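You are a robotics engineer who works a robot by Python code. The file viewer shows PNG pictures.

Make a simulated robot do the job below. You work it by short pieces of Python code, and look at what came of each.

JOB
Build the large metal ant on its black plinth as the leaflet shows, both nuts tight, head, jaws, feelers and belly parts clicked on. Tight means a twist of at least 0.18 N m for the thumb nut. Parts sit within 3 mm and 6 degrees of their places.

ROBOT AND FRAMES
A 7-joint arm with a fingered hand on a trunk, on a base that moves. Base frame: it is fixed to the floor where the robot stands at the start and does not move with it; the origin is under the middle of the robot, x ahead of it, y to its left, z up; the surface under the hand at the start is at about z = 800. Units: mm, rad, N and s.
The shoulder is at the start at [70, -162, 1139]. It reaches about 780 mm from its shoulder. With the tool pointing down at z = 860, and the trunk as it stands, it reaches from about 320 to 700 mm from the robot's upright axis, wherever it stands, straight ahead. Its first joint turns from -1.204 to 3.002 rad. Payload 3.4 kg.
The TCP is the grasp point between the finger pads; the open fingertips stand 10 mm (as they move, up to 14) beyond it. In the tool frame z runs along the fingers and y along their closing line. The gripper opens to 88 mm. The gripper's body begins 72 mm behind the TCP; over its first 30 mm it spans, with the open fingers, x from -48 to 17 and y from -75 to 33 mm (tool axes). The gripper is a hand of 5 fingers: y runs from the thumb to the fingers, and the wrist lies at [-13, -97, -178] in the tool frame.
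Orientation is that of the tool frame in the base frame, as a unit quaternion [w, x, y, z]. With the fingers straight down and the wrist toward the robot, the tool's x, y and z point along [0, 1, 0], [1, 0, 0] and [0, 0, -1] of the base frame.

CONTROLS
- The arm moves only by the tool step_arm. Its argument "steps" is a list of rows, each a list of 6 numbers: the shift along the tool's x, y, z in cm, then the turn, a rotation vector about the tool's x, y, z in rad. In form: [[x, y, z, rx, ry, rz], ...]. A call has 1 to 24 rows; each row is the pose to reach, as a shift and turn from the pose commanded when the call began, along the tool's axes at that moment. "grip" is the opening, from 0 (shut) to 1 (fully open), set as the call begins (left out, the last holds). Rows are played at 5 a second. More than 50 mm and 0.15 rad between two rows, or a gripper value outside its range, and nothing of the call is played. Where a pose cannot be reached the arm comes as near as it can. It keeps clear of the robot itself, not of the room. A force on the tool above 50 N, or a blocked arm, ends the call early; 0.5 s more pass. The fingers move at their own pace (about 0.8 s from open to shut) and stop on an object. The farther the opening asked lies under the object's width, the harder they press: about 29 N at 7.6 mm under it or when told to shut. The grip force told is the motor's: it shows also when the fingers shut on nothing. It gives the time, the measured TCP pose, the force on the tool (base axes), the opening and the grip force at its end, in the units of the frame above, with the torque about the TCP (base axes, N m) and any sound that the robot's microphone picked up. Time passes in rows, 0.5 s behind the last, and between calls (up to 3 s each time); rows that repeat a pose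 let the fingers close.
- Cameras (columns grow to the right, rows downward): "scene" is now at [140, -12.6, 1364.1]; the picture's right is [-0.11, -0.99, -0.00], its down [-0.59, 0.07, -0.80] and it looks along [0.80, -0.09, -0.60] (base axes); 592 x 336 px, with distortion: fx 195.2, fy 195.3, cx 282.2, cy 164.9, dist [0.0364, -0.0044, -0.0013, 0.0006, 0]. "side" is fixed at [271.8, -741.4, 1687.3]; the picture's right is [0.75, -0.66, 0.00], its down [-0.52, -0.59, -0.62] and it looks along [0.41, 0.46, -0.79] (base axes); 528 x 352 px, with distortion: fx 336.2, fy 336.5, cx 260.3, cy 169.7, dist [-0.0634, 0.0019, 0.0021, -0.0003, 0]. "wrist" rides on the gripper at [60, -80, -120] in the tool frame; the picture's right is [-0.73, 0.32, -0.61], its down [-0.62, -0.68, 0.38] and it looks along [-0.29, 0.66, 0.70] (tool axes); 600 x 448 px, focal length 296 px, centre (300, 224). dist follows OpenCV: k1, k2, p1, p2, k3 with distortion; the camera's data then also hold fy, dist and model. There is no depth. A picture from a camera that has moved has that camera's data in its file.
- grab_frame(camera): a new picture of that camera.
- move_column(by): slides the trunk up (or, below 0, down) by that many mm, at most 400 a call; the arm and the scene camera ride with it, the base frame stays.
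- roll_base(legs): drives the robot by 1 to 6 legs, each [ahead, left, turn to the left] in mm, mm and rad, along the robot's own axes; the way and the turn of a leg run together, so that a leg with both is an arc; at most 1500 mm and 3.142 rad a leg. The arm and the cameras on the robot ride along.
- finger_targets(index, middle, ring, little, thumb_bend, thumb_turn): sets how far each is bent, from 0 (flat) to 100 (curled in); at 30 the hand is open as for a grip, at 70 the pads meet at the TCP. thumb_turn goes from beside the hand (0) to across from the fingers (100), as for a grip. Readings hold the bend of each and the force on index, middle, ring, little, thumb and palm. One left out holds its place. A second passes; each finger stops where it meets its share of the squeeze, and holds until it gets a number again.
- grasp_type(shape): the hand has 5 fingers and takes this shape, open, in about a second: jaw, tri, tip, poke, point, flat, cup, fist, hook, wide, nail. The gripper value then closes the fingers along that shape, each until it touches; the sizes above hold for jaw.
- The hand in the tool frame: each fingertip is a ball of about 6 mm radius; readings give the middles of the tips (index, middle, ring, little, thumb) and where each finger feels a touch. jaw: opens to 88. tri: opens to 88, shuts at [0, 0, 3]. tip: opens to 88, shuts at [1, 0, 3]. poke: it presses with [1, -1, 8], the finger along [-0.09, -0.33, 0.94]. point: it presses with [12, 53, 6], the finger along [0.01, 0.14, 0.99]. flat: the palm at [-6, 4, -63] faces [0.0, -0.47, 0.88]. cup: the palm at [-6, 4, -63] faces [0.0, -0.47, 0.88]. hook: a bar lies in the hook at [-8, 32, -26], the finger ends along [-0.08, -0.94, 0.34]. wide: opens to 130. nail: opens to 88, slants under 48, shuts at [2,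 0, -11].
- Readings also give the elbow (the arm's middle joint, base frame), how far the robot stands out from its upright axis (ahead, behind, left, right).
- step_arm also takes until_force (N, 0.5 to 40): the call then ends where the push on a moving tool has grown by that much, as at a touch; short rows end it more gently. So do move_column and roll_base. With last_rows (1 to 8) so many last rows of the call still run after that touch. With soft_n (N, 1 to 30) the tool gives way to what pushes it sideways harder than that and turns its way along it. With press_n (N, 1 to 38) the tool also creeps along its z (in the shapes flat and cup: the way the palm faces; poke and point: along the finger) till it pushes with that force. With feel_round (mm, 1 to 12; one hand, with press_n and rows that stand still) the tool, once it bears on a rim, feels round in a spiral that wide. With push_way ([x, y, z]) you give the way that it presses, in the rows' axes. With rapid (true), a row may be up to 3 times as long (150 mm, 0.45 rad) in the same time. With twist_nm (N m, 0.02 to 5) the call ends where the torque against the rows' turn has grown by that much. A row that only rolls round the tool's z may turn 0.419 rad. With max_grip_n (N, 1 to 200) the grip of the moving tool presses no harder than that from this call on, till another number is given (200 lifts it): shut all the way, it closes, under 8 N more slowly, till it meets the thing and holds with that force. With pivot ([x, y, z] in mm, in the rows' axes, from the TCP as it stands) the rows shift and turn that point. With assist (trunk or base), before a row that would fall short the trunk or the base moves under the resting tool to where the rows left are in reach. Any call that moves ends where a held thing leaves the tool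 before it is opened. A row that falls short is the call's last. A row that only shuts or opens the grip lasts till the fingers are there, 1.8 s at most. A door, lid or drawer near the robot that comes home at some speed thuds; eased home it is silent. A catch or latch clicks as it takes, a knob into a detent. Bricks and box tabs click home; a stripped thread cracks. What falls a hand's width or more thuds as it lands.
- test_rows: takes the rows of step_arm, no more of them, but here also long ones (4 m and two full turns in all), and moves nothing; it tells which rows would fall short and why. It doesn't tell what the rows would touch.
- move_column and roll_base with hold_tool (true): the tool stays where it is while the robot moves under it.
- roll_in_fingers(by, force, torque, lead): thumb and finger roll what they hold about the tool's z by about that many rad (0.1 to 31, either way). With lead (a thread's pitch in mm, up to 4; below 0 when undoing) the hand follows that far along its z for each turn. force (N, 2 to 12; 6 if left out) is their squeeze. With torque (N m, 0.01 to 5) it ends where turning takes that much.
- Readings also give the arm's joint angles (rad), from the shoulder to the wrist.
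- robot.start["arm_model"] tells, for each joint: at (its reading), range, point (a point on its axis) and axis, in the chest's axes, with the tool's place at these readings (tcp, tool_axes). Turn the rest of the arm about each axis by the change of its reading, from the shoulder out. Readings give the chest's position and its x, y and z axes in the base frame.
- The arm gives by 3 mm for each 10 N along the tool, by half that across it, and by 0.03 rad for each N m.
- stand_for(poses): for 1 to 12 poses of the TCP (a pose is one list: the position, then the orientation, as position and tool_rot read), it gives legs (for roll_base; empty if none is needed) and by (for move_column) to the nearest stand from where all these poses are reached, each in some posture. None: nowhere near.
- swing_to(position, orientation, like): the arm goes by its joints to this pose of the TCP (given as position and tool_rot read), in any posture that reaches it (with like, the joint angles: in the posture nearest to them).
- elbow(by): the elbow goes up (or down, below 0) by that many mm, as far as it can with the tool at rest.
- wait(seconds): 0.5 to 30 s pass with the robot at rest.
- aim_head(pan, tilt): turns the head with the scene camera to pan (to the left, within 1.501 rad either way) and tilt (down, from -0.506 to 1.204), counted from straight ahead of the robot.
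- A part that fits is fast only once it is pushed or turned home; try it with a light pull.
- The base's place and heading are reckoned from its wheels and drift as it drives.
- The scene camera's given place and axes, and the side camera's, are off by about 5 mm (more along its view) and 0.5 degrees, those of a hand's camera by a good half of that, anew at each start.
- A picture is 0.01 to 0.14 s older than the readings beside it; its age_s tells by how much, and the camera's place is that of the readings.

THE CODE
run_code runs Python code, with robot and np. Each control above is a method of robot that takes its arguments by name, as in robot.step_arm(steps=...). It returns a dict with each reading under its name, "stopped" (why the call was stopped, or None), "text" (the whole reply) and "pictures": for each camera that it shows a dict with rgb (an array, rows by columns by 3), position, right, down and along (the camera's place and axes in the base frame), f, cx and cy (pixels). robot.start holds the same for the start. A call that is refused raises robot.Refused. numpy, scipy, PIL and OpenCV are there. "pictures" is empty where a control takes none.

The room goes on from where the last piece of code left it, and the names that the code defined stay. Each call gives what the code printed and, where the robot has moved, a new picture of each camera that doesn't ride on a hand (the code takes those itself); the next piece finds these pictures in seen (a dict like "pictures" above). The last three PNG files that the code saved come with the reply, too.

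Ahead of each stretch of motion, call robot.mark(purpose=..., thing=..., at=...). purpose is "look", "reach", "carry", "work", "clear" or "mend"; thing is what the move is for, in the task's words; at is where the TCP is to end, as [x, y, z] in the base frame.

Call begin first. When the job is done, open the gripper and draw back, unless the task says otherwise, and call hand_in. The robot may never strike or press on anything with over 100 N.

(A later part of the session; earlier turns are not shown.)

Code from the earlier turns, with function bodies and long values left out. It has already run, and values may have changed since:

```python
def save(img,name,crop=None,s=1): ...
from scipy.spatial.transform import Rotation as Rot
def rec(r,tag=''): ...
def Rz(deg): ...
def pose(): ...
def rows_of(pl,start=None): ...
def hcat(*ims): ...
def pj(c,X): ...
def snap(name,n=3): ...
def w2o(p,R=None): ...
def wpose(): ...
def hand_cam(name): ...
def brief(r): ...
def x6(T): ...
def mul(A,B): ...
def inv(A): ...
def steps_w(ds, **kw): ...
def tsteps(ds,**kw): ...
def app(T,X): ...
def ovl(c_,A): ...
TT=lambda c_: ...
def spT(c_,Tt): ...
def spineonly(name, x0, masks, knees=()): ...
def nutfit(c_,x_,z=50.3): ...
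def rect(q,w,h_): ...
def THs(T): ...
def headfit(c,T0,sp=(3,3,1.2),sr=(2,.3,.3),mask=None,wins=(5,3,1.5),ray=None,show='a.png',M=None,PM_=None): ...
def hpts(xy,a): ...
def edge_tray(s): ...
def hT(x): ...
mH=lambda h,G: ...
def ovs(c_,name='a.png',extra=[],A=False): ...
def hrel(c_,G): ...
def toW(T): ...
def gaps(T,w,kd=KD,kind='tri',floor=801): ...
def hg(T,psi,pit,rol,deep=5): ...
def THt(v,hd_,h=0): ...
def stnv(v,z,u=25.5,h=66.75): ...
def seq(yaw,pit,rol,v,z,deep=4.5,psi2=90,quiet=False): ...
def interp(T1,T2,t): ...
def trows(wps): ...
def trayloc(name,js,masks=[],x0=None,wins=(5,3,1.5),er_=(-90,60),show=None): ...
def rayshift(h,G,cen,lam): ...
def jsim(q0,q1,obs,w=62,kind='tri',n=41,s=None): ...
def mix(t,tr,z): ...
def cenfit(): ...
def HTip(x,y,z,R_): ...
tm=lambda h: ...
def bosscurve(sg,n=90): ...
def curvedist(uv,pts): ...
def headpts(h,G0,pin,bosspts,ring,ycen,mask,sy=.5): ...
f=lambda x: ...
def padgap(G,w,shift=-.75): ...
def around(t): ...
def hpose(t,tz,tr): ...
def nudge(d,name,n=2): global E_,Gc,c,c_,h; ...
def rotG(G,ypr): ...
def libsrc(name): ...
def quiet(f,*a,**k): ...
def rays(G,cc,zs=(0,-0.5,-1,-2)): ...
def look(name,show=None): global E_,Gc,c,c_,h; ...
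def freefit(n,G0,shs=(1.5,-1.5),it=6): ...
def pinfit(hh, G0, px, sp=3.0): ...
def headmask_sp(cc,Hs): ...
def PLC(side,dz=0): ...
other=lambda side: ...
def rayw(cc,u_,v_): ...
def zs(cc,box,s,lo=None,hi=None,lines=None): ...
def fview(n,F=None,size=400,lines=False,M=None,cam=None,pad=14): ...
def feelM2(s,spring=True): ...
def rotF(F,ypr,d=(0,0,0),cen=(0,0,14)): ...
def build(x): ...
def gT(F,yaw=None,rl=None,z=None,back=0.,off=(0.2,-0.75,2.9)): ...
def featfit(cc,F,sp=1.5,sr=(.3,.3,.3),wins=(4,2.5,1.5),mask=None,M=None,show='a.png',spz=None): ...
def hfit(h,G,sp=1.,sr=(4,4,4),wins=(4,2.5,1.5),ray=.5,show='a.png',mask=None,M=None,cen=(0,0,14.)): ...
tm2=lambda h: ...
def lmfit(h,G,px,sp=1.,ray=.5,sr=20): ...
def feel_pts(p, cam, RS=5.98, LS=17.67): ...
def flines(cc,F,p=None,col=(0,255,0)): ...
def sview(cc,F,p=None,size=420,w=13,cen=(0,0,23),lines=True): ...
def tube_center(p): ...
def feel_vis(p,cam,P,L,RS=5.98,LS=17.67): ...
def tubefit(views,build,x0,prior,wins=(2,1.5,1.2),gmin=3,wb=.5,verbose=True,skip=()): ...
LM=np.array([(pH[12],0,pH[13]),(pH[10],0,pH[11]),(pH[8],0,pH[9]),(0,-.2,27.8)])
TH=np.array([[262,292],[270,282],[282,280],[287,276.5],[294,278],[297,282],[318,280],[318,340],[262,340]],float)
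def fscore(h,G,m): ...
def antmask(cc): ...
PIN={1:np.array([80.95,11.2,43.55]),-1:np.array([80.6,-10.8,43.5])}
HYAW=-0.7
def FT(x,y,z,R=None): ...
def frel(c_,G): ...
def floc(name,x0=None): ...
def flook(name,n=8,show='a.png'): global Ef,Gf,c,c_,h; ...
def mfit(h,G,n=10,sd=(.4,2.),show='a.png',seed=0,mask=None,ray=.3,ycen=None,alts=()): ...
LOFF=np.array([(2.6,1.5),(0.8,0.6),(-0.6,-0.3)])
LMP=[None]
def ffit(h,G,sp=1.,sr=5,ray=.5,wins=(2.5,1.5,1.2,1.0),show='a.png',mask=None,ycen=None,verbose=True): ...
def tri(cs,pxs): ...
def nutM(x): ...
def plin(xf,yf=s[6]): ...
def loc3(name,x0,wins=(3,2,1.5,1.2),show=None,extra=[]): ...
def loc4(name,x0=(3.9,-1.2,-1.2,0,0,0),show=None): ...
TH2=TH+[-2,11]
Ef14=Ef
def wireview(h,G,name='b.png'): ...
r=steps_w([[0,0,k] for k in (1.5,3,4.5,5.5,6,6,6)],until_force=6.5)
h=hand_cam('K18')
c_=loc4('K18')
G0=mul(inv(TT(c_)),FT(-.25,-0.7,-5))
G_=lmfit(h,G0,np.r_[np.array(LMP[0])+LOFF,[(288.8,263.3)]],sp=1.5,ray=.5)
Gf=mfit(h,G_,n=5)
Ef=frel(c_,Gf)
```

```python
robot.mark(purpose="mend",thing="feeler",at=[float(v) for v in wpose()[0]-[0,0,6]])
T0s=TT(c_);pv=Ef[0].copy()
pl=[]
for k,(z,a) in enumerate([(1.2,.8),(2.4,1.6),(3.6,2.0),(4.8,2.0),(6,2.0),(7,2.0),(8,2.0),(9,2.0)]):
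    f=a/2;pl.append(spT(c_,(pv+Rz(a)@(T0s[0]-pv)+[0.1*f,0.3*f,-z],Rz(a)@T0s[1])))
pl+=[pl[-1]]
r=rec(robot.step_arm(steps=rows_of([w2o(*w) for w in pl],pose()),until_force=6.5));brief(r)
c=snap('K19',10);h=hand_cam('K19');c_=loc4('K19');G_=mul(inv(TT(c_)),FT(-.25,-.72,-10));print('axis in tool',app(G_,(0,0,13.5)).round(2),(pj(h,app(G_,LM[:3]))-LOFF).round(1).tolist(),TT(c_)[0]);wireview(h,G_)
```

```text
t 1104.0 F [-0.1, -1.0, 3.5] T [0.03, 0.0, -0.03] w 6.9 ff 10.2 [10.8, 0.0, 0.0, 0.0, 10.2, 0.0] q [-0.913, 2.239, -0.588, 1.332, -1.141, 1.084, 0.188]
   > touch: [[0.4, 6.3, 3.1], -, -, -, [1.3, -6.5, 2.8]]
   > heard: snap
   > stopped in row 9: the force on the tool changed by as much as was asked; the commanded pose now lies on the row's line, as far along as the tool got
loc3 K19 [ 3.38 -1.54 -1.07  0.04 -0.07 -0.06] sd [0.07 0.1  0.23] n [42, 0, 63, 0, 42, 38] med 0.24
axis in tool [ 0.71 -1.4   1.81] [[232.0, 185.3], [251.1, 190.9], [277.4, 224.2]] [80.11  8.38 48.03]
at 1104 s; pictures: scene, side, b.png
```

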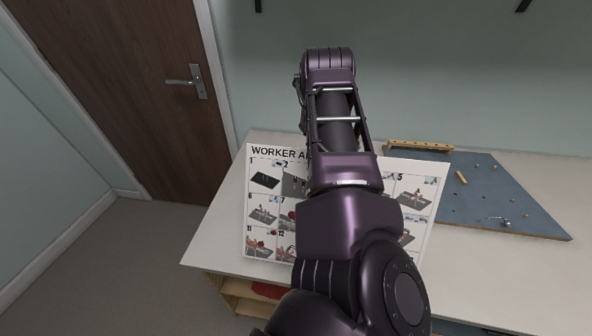

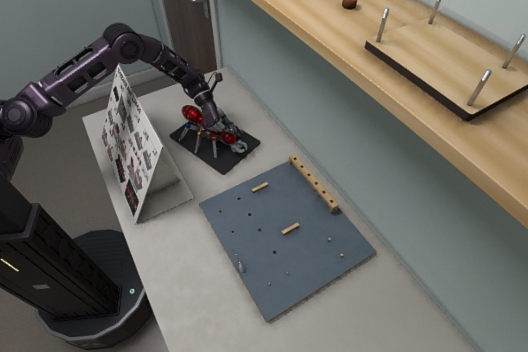

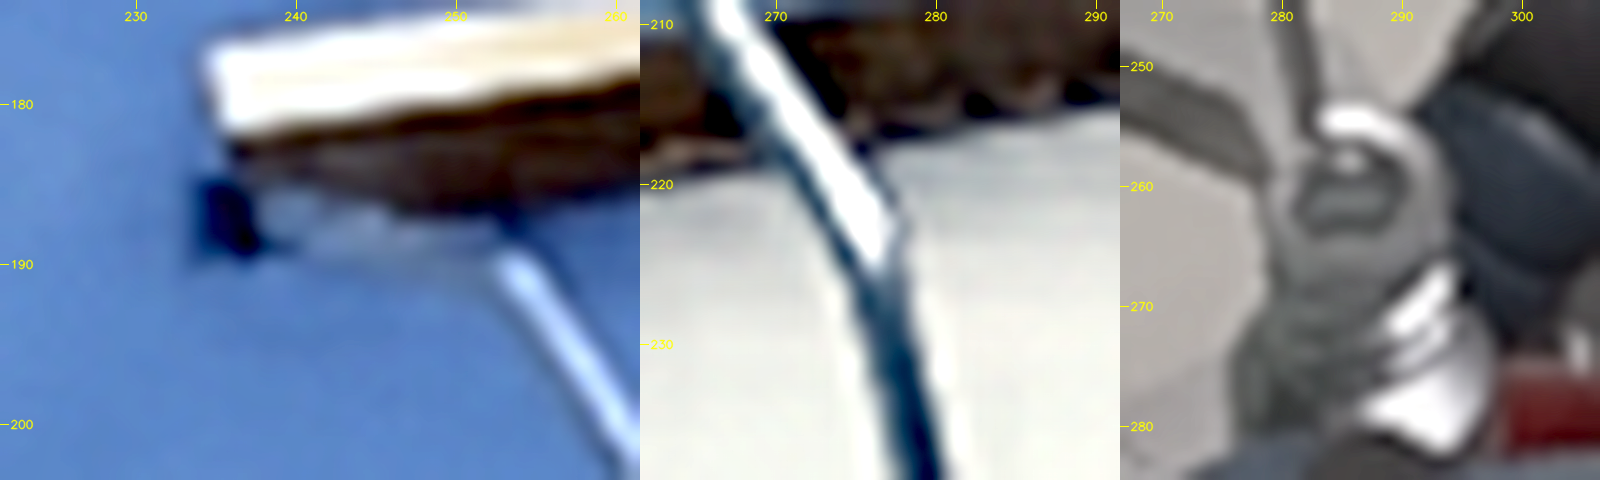

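```python
LMP[0]=[(236.8,186.0),(252.5,189.2),(276.3,222.3)]
G_=lmfit(h,G_,np.r_[np.array(LMP[0])+LOFF,[(285.5,260.5)]],sp=1.5,ray=.5)
Gf=mfit(h,G_,n=5);print((pj(h,app(Gf,LM[:3]))-LMP[0]-LOFF).round(1).tolist());Ef=frel(c_,Gf)
```

```text
lm [ 0.5 -0.1  0.2 -3.5  2.5  0.4] [-0.2 -0.5  0.5  1.1 -0.3 -0.2  0.1 -0.4]
  5.638 grip pt [ 1.53 -1.32  1.55] bottom [-7.96 -2.56 11.77] rel G3 [-0.9  7.   0.6]
  5.636 grip pt [ 1.53 -1.31  1.55] bottom [-7.97 -2.55 11.75] rel G3 [-0.9  7.   0.6]
  5.624 grip pt [ 1.53 -1.35  1.56] bottom [-7.96 -2.59 11.78] rel G3 [-0.9  6.9  0.6]
  5.612 grip pt [ 1.46 -1.36  1.51] bottom [-8.05 -2.53 11.71] rel G3 [-0.9  6.8  0.3]
[[-0.2, -0.5], [0.2, 0.6], [-0.3, -0.2]]
FEELER bottom vs pin top [-0.46 -0.44 -9.75] ypr [-3.5  2.4 -0.1]  tool [80.11  8.38 48.03]
at 1104 s; pictures: a.png
```

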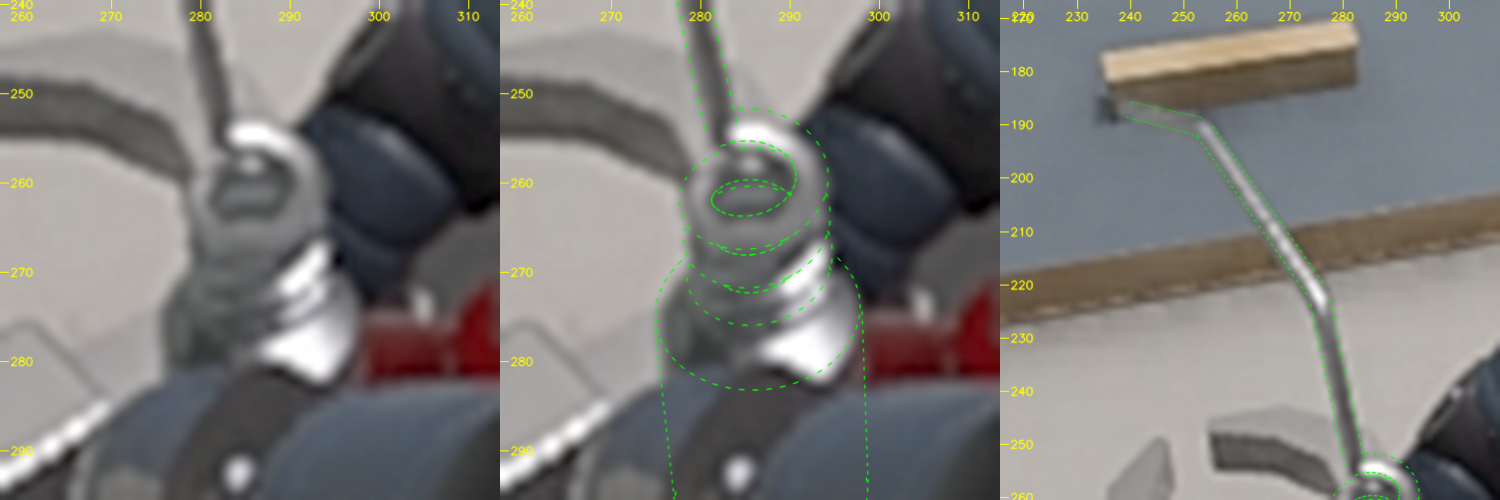

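```python
robot.mark(purpose="work",thing="feeler",at=[float(v) for v in wpose()[0]+[0,0,2]])
T0s=TT(c_);pv=Ef[0].copy()
pl=[spT(c_,(pv+Rz(a)@(T0s[0]-pv)+[0,0,z],Rz(a)@T0s[1])) for z,a in [(.5,0),(1.0,1),(1.5,2.5),(1.5,4),(1.5,4)]]
r=rec(robot.step_arm(steps=rows_of([w2o(*w) for w in pl],pose()),grip=0.0,max_grip_n=3));brief(r)
c=snap('K20',10);h=hand_cam('K20');c_=loc4('K20');G_=mul(inv(TT(c_)),Ef);print('axis in tool',app(G_,(0,0,13.5)).round(2),(pj(h,app(G_,LM[:3]))-LOFF).round(1).tolist(),x6(TT(c_)));wireview(h,G_)
```

```text
t 1106.0 F [-0.9, -0.6, 2.2] T [0.03, 0.03, 0.0] w 7.2 ff 3.1 [4.4, 0.1, 0.1, 0.0, 3.4, 0.0] q [-0.888, 2.258, -0.627, 1.396, -1.197, 1.014, 0.209]
   > touch: [[1.2, 6.6, 4.1], -, -, -, [0.3, -5.7, 2.7]]
loc3 K20 [ 3.67 -1.46 -1.34  0.02 -0.07 -0.07] sd [0.07 0.09 0.23] n [45, 2, 62, 0, 51, 40] med 0.27
axis in tool [ 0.5  -1.46  1.48] [[244.4, 184.2], [258.5, 189.1], [278.8, 222.3]] [ 80.95   8.79  48.16  43.73 -41.   175.22]
at 1106 s; pictures: scene, side, b.png
```

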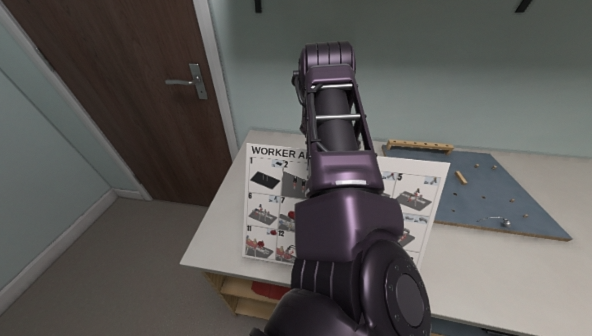

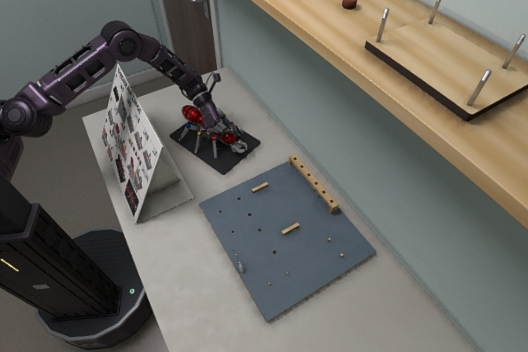

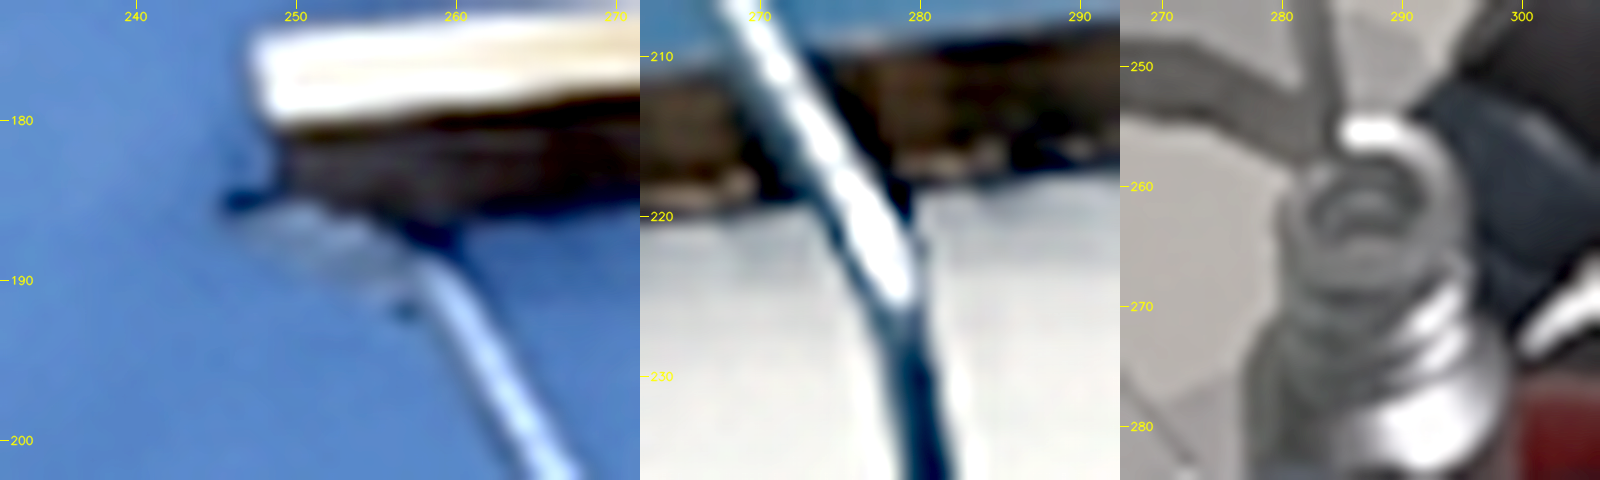

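```python
T0s=TT(c_);pv=app(Ef,(0,0,13))
pl=[spT(c_,(pv+Rz(a)@(T0s[0]-pv)+[-.2*z,0,z],Rz(a)@T0s[1])) for z,a in [(.7,0),(1.4,1.5),(1.5,3.5),(1.5,5),(1.5,5),(1.5,5)]]
r=rec(robot.step_arm(steps=rows_of([w2o(*w) for w in pl],pose()),grip=0.0,max_grip_n=6));brief(r)
c=snap('K21',10);h=hand_cam('K21');c_=loc4('K21');G_=mul(inv(TT(c_)),Ef);print('axis in tool',app(G_,(0,0,13.5)).round(2),(pj(h,app(G_,LM[:3]))-LOFF).round(1).tolist(),x6(TT(c_)));wireview(h,G_)
```

```text
t 1107.3 F [-0.1, 0.1, 0.6] T [0.02, 0.0, -0.02] w 6.6 ff 6.5 [6.0, 0.0, 0.0, 0.0, 5.4, 0.0] q [-0.857, 2.288, -0.681, 1.484, -1.274, 0.925, 0.248]
   > mean force: [-0.2, -0.49, 0.7]
   > touch: [[0.6, 4.4, 3.7], -, -, -, [0.4, -6.0, 2.1]]
loc3 K21 [ 3.61 -0.98  0.15  0.14 -0.   -0.04] sd [0.08 0.09 0.22] n [49, 5, 62, 0, 57, 35] med 0.30
axis in tool [ 0.82 -1.63  2.38] [[250.7, 182.7], [262.2, 188.4], [278.8, 222.5]] [ 80.63   8.09  48.65  48.35 -40.81 175.3 ]
at 1107 s; pictures: scene, side, b.png
```

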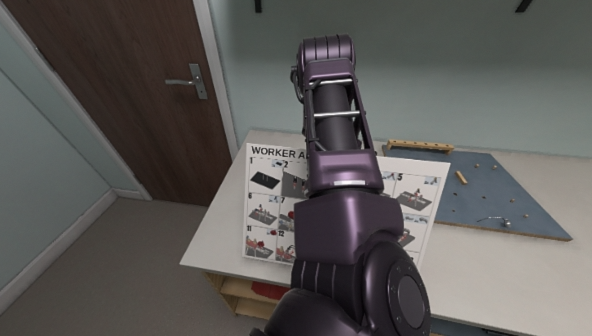

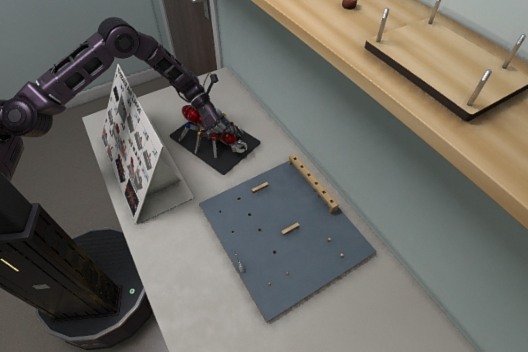

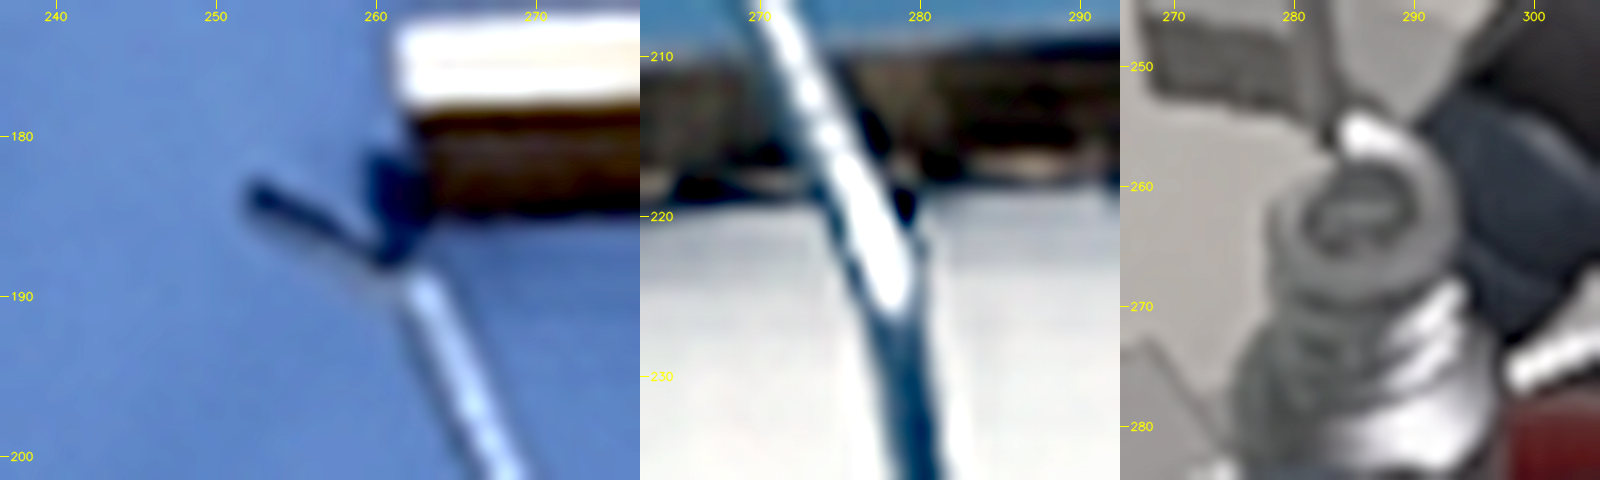

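```python
robot.mark(purpose="mend",thing="feeler",at=[float(v) for v in wpose()[0]+[0,0,4]])
r=steps_w([[0,0,k] for k in (1,2,2.7,2.7,2.7,2.7)])
```

```text
t 1108.6 F [-2.4, 0.7, -2.3] T [0.01, -0.02, -0.02] w 5.8 ff 6.1 [5.5, 0.2, 0.0, 0.0, 4.9, 0.0] q [-0.853, 2.286, -0.681, 1.48, -1.272, 0.927, 0.241]
   > mean force: [-1.6, 0.41, -1.93]
   > touch: [[0.0, 4.6, 3.2], -, -, -, [-0.4, -5.6, 2.6]]
   moved [ 1.02 -0.87  2.4 ] world [721.26 -77.49 898.2 ] [-125.58    3.65   40.81] clear 57
at 1109 s; pictures: scene, side
```

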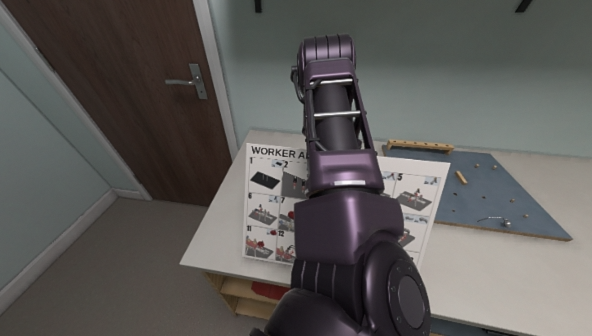

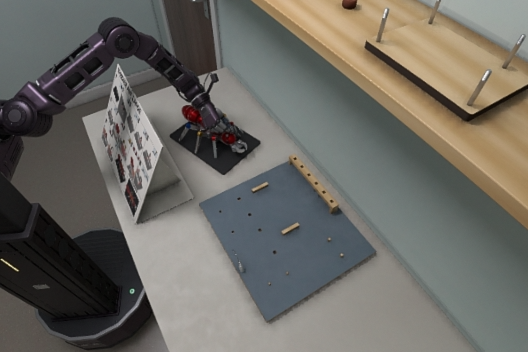

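```python
r=steps_w([[-.3,0,1],[-.5,0,2],[-.5,0,3],[-.5,0,3],[-.5,0,3]],grip=0.0,max_grip_n=9)
c=snap('K22',10);h=hand_cam('K22');c_=loc4('K22');G_=mul(inv(TT(c_)),FT(-.3,-.6,-7));print('axis in tool',app(G_,(0,0,13.5)).round(2),(pj(h,app(G_,LM[:3]))-LOFF).round(1).tolist(),x6(TT(c_)));wireview(h,G_)
```

```text
t 1110.1 F [1.0, -2.1, 3.3] T [-0.02, -0.01, 0.03] w 4.5 ff 7.9 [6.8, 0.1, 0.1, 0.0, 4.7, 0.0] q [-0.841, 2.293, -0.689, 1.484, -1.272, 0.93, 0.236]
   > mean force: [0.54, -1.27, 1.21]
   > touch: [[0.2, 4.8, 4.2], -, -, -, [-0.1, -4.5, 3.9]]
   moved [0.66 1.52 4.7 ] world [721.92 -75.97 902.9 ] [-125.47    3.66   40.92] clear 59
loc3 K22 [ 3.94 -1.39 -0.95  0.1  -0.   -0.03] sd [0.08 0.1  0.26] n [48, 6, 59, 0, 62, 41] med 0.25
axis in tool [-2.33 -1.05  4.  ] [[248.6, 185.8], [262.8, 193.5], [282.3, 228.6]] [ 80.59   9.45  54.65  48.5  -40.9  175.26]
at 1110 s; pictures: scene, side, b.png
```

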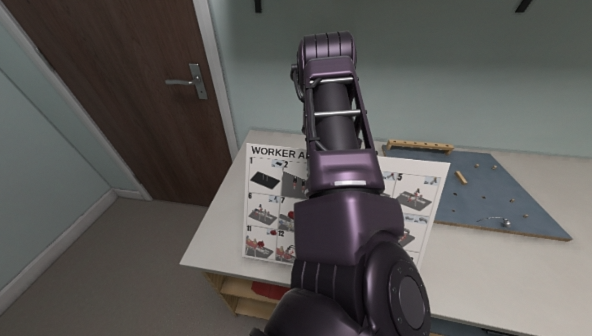

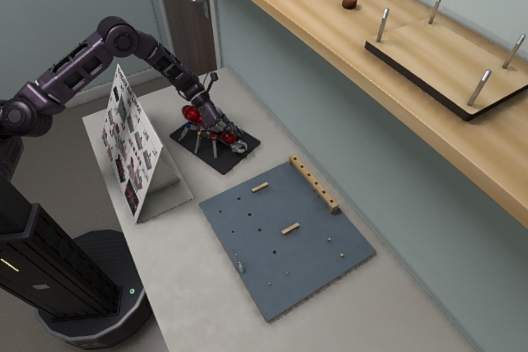

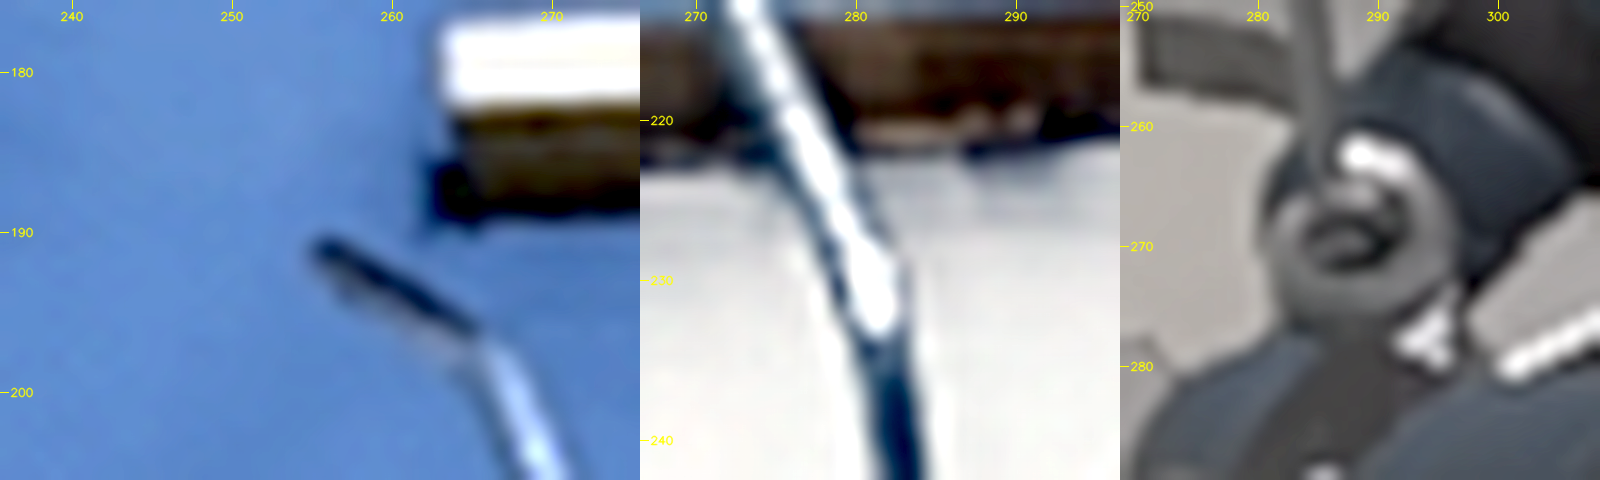

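```python
Ef19=Ef
T0s=TT(c_);P13=app(Ef19,(0,0,12.5));W=(P13-T0s[1]@np.array([0.3,-1.3,2.8]),T0s[1]);Ww=spT(c_,W);print(Ww[0]-wpose()[0])
d=Ww[0]-wpose()[0]
r=steps_w([d*.05,d*.5,d,d],grip=0.2)
c=snap('K23',10);h=hand_cam('K23');c_=loc4('K23');G_=mul(inv(TT(c_)),Ef19);print('axis in tool',app(G_,(0,0,12.5)).round(2),(pj(h,app(G_,LM[:3]))-LOFF).round(1).tolist(),x6(TT(c_)));wireview(h,G_)
```

```text
[-1.04  0.01 -6.37]
t 1111.7 F [-0.3, 0.0, 0.1] T [-0.01, 0.0, 0.0] w 17.2 ff 0.1 [0.1, 0.1, 0.0, 0.0, 0.0, 0.0] q [-0.864, 2.285, -0.672, 1.48, -1.276, 0.927, 0.25]
   moved [-0.7   0.18 -7.3 ] world [721.22 -75.79 895.6 ] [-125.59    3.69   40.71] clear 55
loc3 K23 [ 3.51 -1.44 -1.    0.12 -0.01 -0.02] sd [0.07 0.09 0.23] n [49, 4, 64, 0, 55, 35] med 0.33
axis in tool [ 1.05 -0.65  2.19] [[251.2, 179.9], [262.8, 185.1], [279.4, 218.9]] [ 79.87   8.74  47.3   48.39 -40.7  175.24]
at 1112 s; pictures: scene, side, b.png
```

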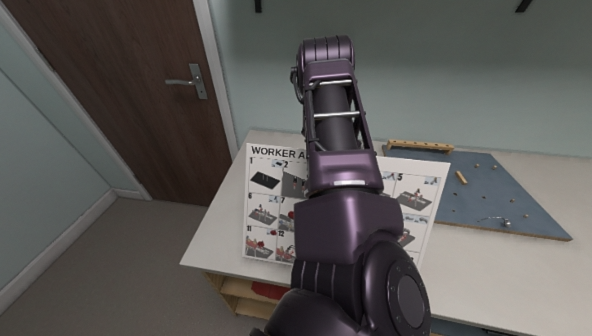

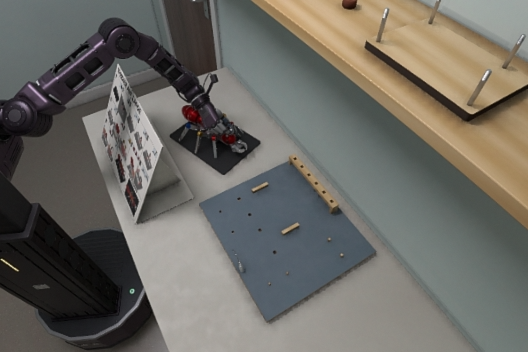

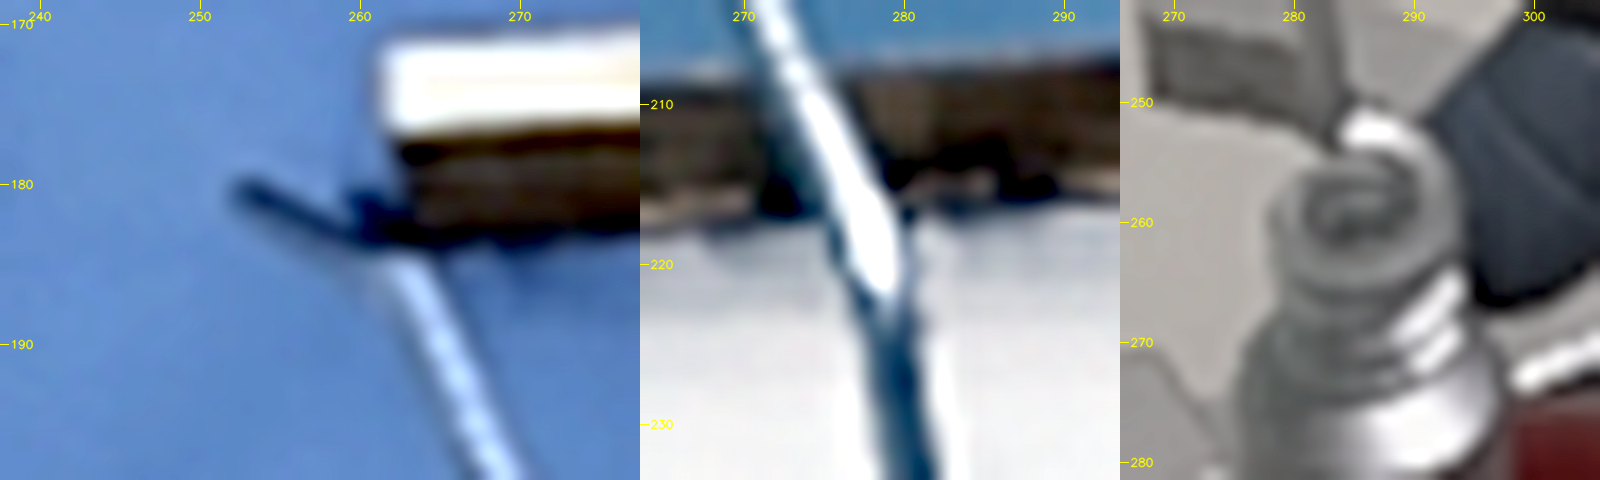

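```python
r=tsteps([(0,0.4,0)]*7,grip=0.0,max_grip_n=13)
r=steps_w([[0,0,k] for k in (1.3,2.6,3.9,5.2,5.2,5.2)])
c=snap('K24',10);h=hand_cam('K24');c_=loc4('K24');G_=mul(inv(TT(c_)),FT(-.3,-.6,-6));print('axis in tool',app(G_,(0,0,12.5)).round(2),(pj(h,app(G_,LM[:3]))-LOFF).round(1).tolist(),x6(TT(c_)));wireview(h,G_)
```

```text
t 1114.1 F [0.0, 3.2, -0.4] T [0.0, 0.0, 0.05] w 7.9 ff 12.7 [10.6, 0.0, 0.0, 0.0, 12.9, 0.0] q [-0.859, 2.285, -0.677, 1.484, -1.278, 0.923, 0.251]
   > mean force: [0.11, 2.44, -0.02]
   > touch: [[0.9, 5.5, 2.6], -, -, -, [0.4, -5.8, 2.6]]
   moved [-0.39 -0.31  0.5 ] world [720.83 -76.1  896.1 ] [-125.48    3.69   40.82] clear 55
t 1115.6 F [-0.3, 3.5, -1.0] T [-0.01, -0.02, 0.04] w 7.6 ff 12.6 [9.5, 0.0, 0.0, 0.0, 12.2, 0.0] q [-0.841, 2.292, -0.691, 1.492, -1.276, 0.925, 0.244]
   > mean force: [-0.29, 3.05, -1.12]
   > touch: [[2.0, 5.8, 3.5], -, -, -, [-0.5, -6.0, 3.1]]
   > heard: pop
   moved [-1.3  -0.03  4.2 ] world [719.53 -76.13 900.3 ] [-125.48    3.69   40.82] clear 57
loc3 K24 [ 3.68 -0.72 -0.81  0.1   0.02 -0.03] sd [0.08 0.09 0.25] n [49, 10, 63, 0, 60, 34] med 0.28
axis in tool [ 0.5  -1.77  3.12] [[244.9, 181.2], [258.9, 188.3], [278.3, 223.6]] [ 80.12   7.73  52.19  48.49 -40.78 175.24]
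at 1116 s; pictures: scene, side, b.png
```

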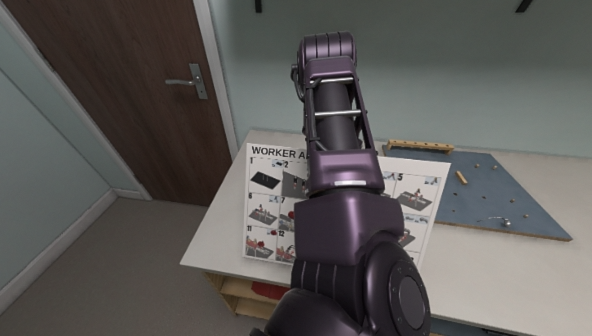

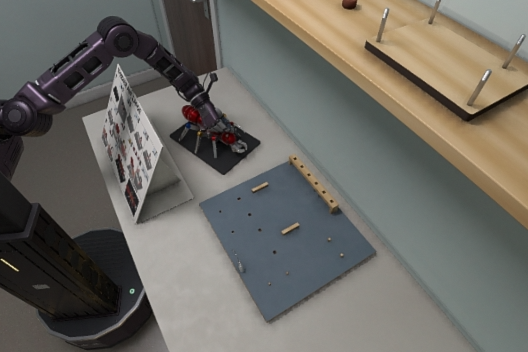

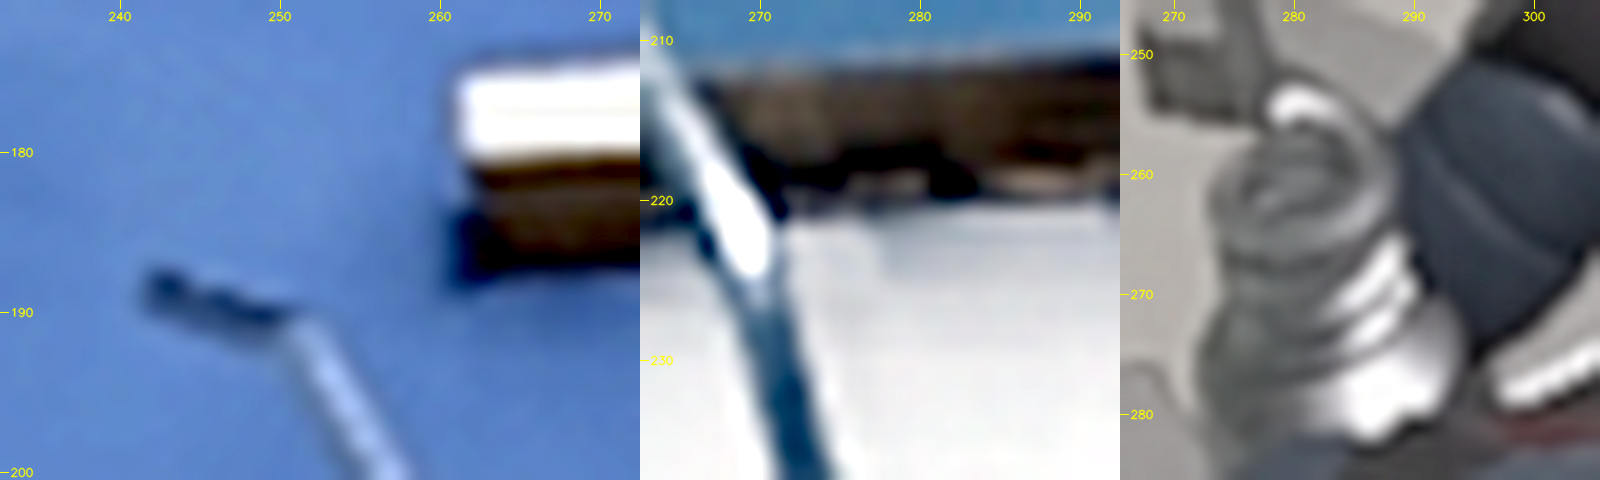

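```python
T0s=TT(c_);P13=app(FT(-.3,-.6,-8.8,Ef14[1]),(0,0,13));W=(P13-T0s[1]@np.array([0.2,-1.2,2.8]),T0s[1]);d=spT(c_,W)[0]-wpose()[0];print(d)
d=d*np.array([.3,.3,.9])
r=steps_w([d*0,d*.3,d,d],grip=0.2)
c=snap('K25',10);h=hand_cam('K25');c_=loc4('K25');G_=mul(inv(TT(c_)),FT(-.3,-.6,-8.8));print('axis in tool',app(G_,(0,0,13)).round(2),(pj(h,app(G_,LM[:3]))-LOFF).round(1).tolist(),x6(TT(c_)));wireview(h,G_)
```

```text
[ 0.87 -0.19 -2.39]
t 1117.6 F [1.1, -0.9, 0.3] T [-0.01, -0.02, 0.0] w 18.7 ff 0.0 [0.0, 0.0, 0.0, 0.0, 0.1, 0.0] q [-0.85, 2.286, -0.684, 1.484, -1.276, 0.927, 0.243]
   moved [ 1.47 -2.56 -1.4 ] world [720.99 -78.7  898.9 ] [-125.59    3.69   40.71] clear 57
loc3 K25 [ 2.45 -0.98 -1.    0.13 -0.03 -0.01] sd [0.07 0.09 0.24] n [48, 6, 61, 0, 67, 36] med 0.31
axis in tool [-1.17 -2.35  2.57] [[247.2, 183.9], [261.5, 191.5], [281.3, 227.1]] [ 81.64   8.51  50.6   48.42 -40.72 175.22]
at 1118 s; pictures: scene, side, b.png
```

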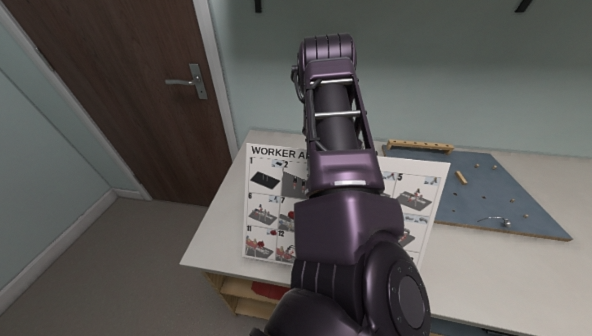

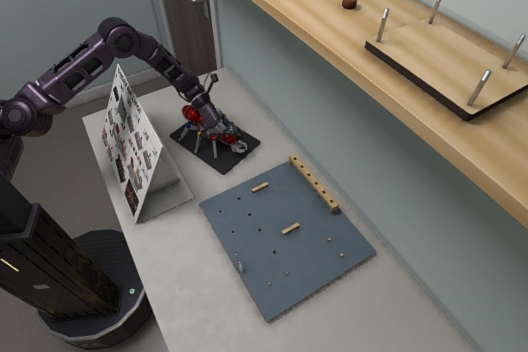

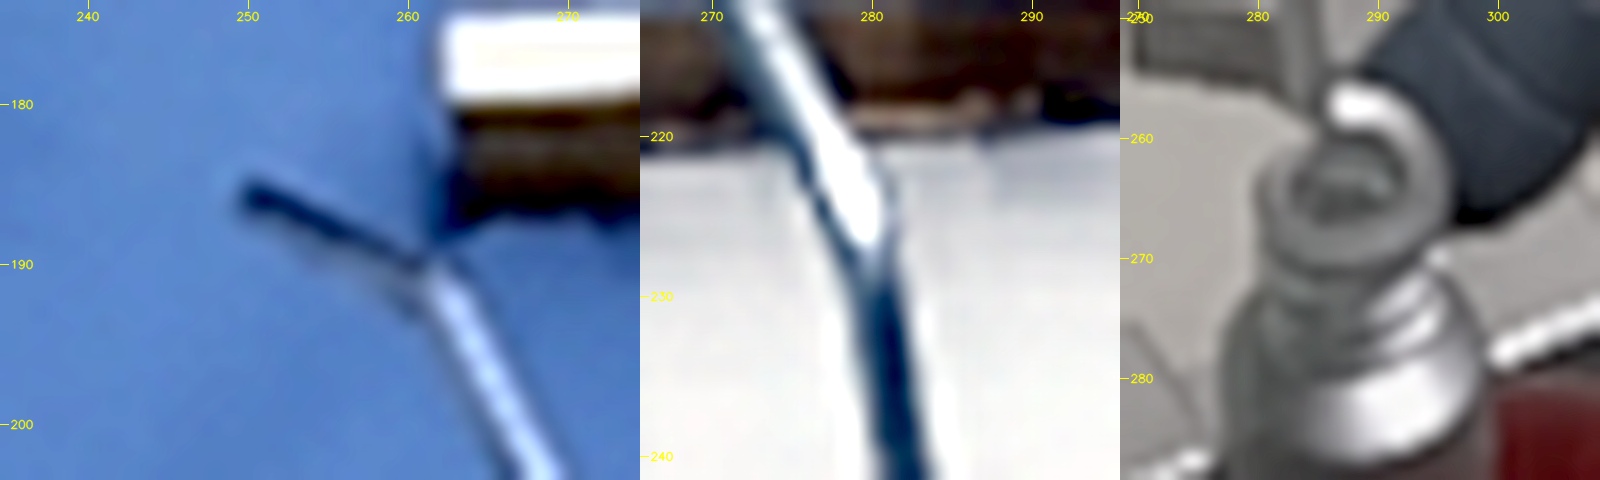

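```python
def fmeas(tip,k2,k1,sp,G_,opened=False,n=4):
    global Gf,Ef
    LMP[0]=[tip,k2,k1];G_=lmfit(h,G_,np.r_[np.array(LMP[0])+LOFF,[sp]],sp=1.5,ray=.3)
    Gf=mfit(h,G_,n=n,mask=([TH2] if opened else [TH])+tm2(h)[:1]);print((pj(h,app(Gf,LM[:3]))-LMP[0]-LOFF).round(1).tolist());Ef=frel(c_,Gf);print('axis in tool',app(Gf,(0,0,13)).round(2))
fmeas((249.2,185.3),(261.5,190.8),(279.6,224.8),(287.8,263.3),G_,True)
```

```text
lm [ 0.3  0.4 -0.2 -1.7  2.6 -0.9] [ 0.  -0.1 -0.   0.3  0.1  0.1 -0.1 -0.2]
  5.452 grip pt [-0.05 -2.03  1.81] bottom [-9.48 -3.38 12.06] rel G3 [-8.1  7.1  0.2]
  5.426 grip pt [ 0.01 -2.    1.8 ] bottom [-9.44 -3.37 12.04] rel G3 [-8.1  7.2  0.2]
  5.414 grip pt [-0.15 -2.06  1.83] bottom [-9.64 -3.3  12.05] rel G3 [-8.   7.  -0.3]
  5.388 grip pt [-0.19 -2.16  1.83] bottom [-9.66 -3.38 12.06] rel G3 [-8.   6.8 -0.3]
[[0.3, -0.2], [0.5, -0.1], [0.5, -0.2]]
FEELER bottom vs pin top [-0.53 -0.5  -8.46] ypr [-1.8  2.6 -0. ]  tool [81.64  8.51 50.6 ]
axis in tool [-0.72 -2.13  2.54]
at 1118 s; pictures: a.png
```

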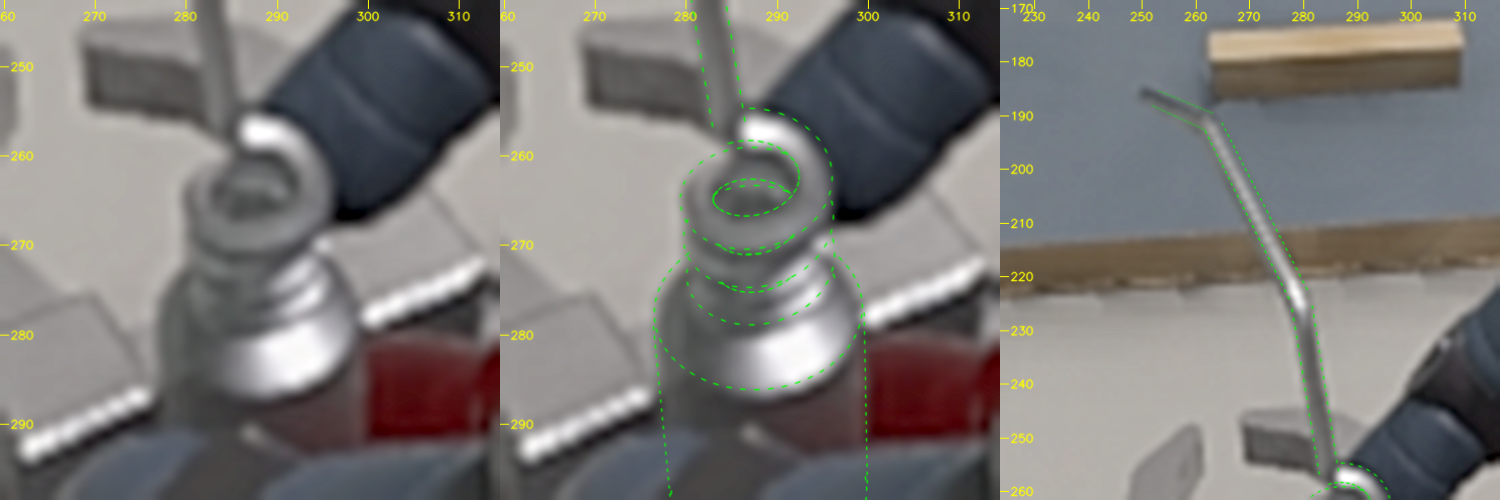

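```python
Ef25=Ef
r=tsteps([(-0.5,-1.0,-0.4)]*7,grip=0.0,max_grip_n=7)
c=snap('K26',10);h=hand_cam('K26');c_=loc4('K26');G_=mul(inv(TT(c_)),Ef25);print('axis in tool',app(G_,(0,0,13)).round(2),(pj(h,app(G_,LM[:3]))-LOFF).round(1).tolist(),x6(TT(c_)));wireview(h,G_)
```

```text
t 1119.5 F [1.3, -0.4, 0.5] T [-0.02, -0.02, 0.03] w 8.1 ff 6.7 [6.2, 0.0, 0.1, 0.0, 6.6, 0.0] q [-0.852, 2.29, -0.681, 1.487, -1.276, 0.929, 0.248]
   > mean force: [0.75, 0.05, 0.32]
   > touch: [[1.1, 5.9, 2.8], -, -, -, [-0.1, -5.3, 3.7]]
   moved [-0.68  2.98 -1.4 ] world [720.32 -75.71 897.5 ] [-125.59    3.69   40.71] clear 57
loc3 K26 [ 3.65 -0.81 -0.13  0.12 -0.04 -0.01] sd [0.08 0.09 0.24] n [49, 5, 62, 0, 64, 38] med 0.30
axis in tool [ 0.57 -0.8   3.07] [[248.3, 182.8], [260.6, 188.0], [278.5, 221.4]] [ 79.79   8.48  50.07  48.42 -40.71 175.21]
at 1120 s; pictures: scene, side, b.png
```

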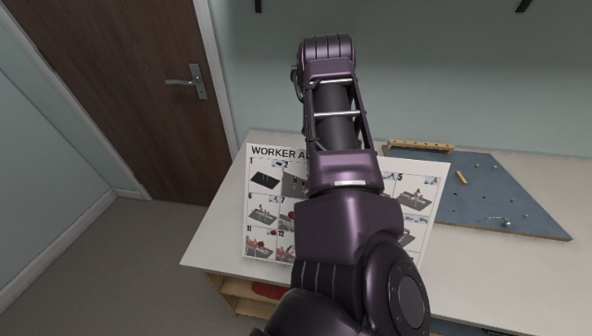

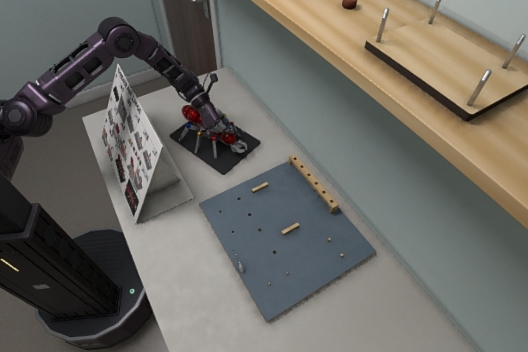

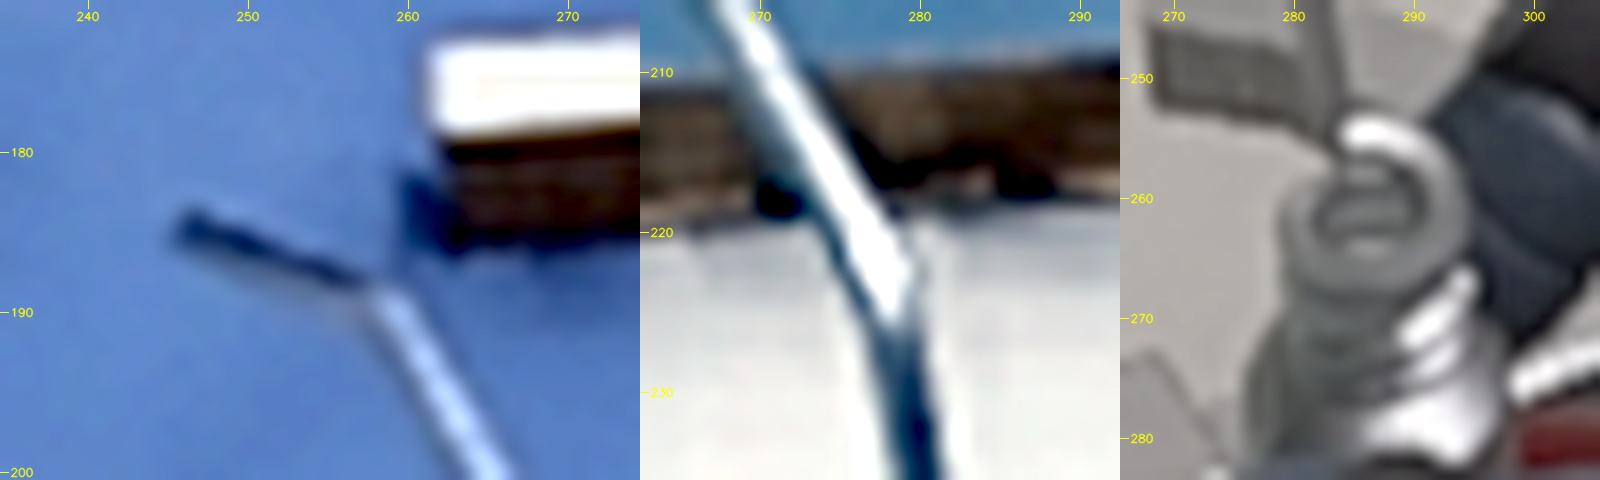

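```python
fmeas((245.1,184.8),(258.5,189.6),(278,222.3),(286.5,260.8),G_)
```

```text
lm [-0.5 -0.2 -0.1  2.3  0.4 -0.4] [-0.  -0.   0.   0.   0.1  0.1 -0.1 -0.2]
  5.485 grip pt [ 0.83 -0.71  2.31] bottom [-8.69 -2.04 12.48] rel G3 [-5.9  7.4  0.1]
  5.479 grip pt [ 0.84 -0.7   2.43] bottom [-8.61 -2.11 12.65] rel G3 [-5.9  7.4  0.6]
  5.471 grip pt [ 0.92 -0.68  2.41] bottom [-8.54 -2.13 12.63] rel G3 [-5.9  7.5  0.6]
  5.414 grip pt [ 0.75 -0.8   2.23] bottom [-8.79 -2.06 12.39] rel G3 [-6.   7.2 -0.2]
[[0.1, -0.4], [0.1, -0.3], [-0.0, -0.2]]
FEELER bottom vs pin top [-0.82 -0.83 -8.71] ypr [ 0.3  2.9 -0.4]  tool [79.79  8.48 50.07]
axis in tool [ 0.15 -0.81  3.04]
at 1120 s; pictures: a.png
```

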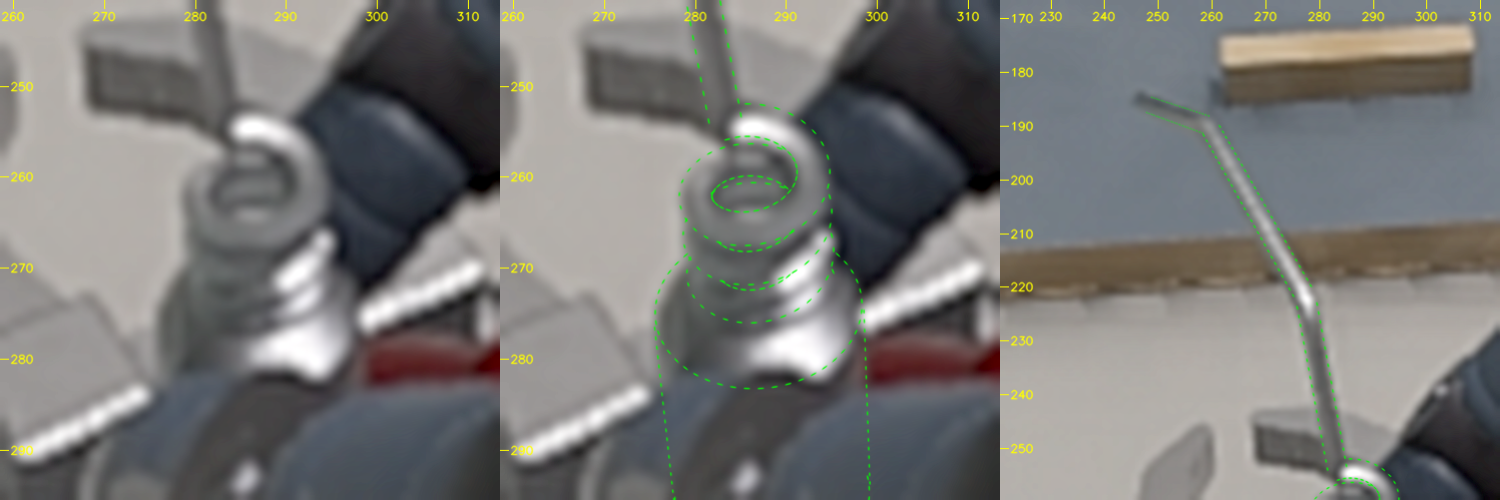

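```python
T0s=TT(c_);pv=app(Ef,(0,0,13))
pl=[spT(c_,(pv+Rz(2*f)@(T0s[0]-pv)+[-.6*f,.2*f,-z],Rz(2*f)@T0s[1])) for z,f in [(.8,.5),(1.6,1),(2.5,1),(3.5,1),(4.5,1),(5.5,1),(6.5,1),(6.5,1)]]
r=rec(robot.step_arm(steps=rows_of([w2o(*w) for w in pl],pose()),until_force=5.5));brief(r)
c=snap('K27',10);h=hand_cam('K27');c_=loc4('K27');G_=mul(inv(TT(c_)),FT(-.5,-.5,-9.8,Rz(HYAW+.8)@Rot.from_euler('y',2,degrees=True).as_matrix()));print('axis in tool',app(G_,(0,0,13)).round(2),(pj(h,app(G_,LM[:3]))-LOFF).round(1).tolist(),x6(TT(c_)));wireview(h,G_)
```

```text
t 1121.6 F [0.9, -1.4, 3.5] T [0.01, 0.02, 0.02] w 7.9 ff 7.2 [7.3, 0.0, 0.0, 0.0, 7.0, 0.1] q [-0.82, 2.262, -0.668, 1.51, -1.365, 0.939, 0.283]
   > touch: [[1.2, 6.5, 2.6], -, -, -, [0.6, -4.9, 3.1]]
   > heard: snap
   > stopped in row 8: the force on the tool changed by as much as was asked; the commanded pose now lies on the row's line, as far along as the tool got
loc3 K27 [ 2.96 -1.29 -0.85  0.08 -0.08 -0.06] sd [0.08 0.09 0.22] n [50, 7, 62, 0, 60, 36] med 0.27
axis in tool [ 1.49 -0.68  1.9 ] [[247.5, 180.3], [260.2, 185.6], [278.5, 219.4]] [ 79.78   8.52  47.25  50.54 -40.85 175.3 ]
at 1122 s; pictures: scene, side, b.png
```

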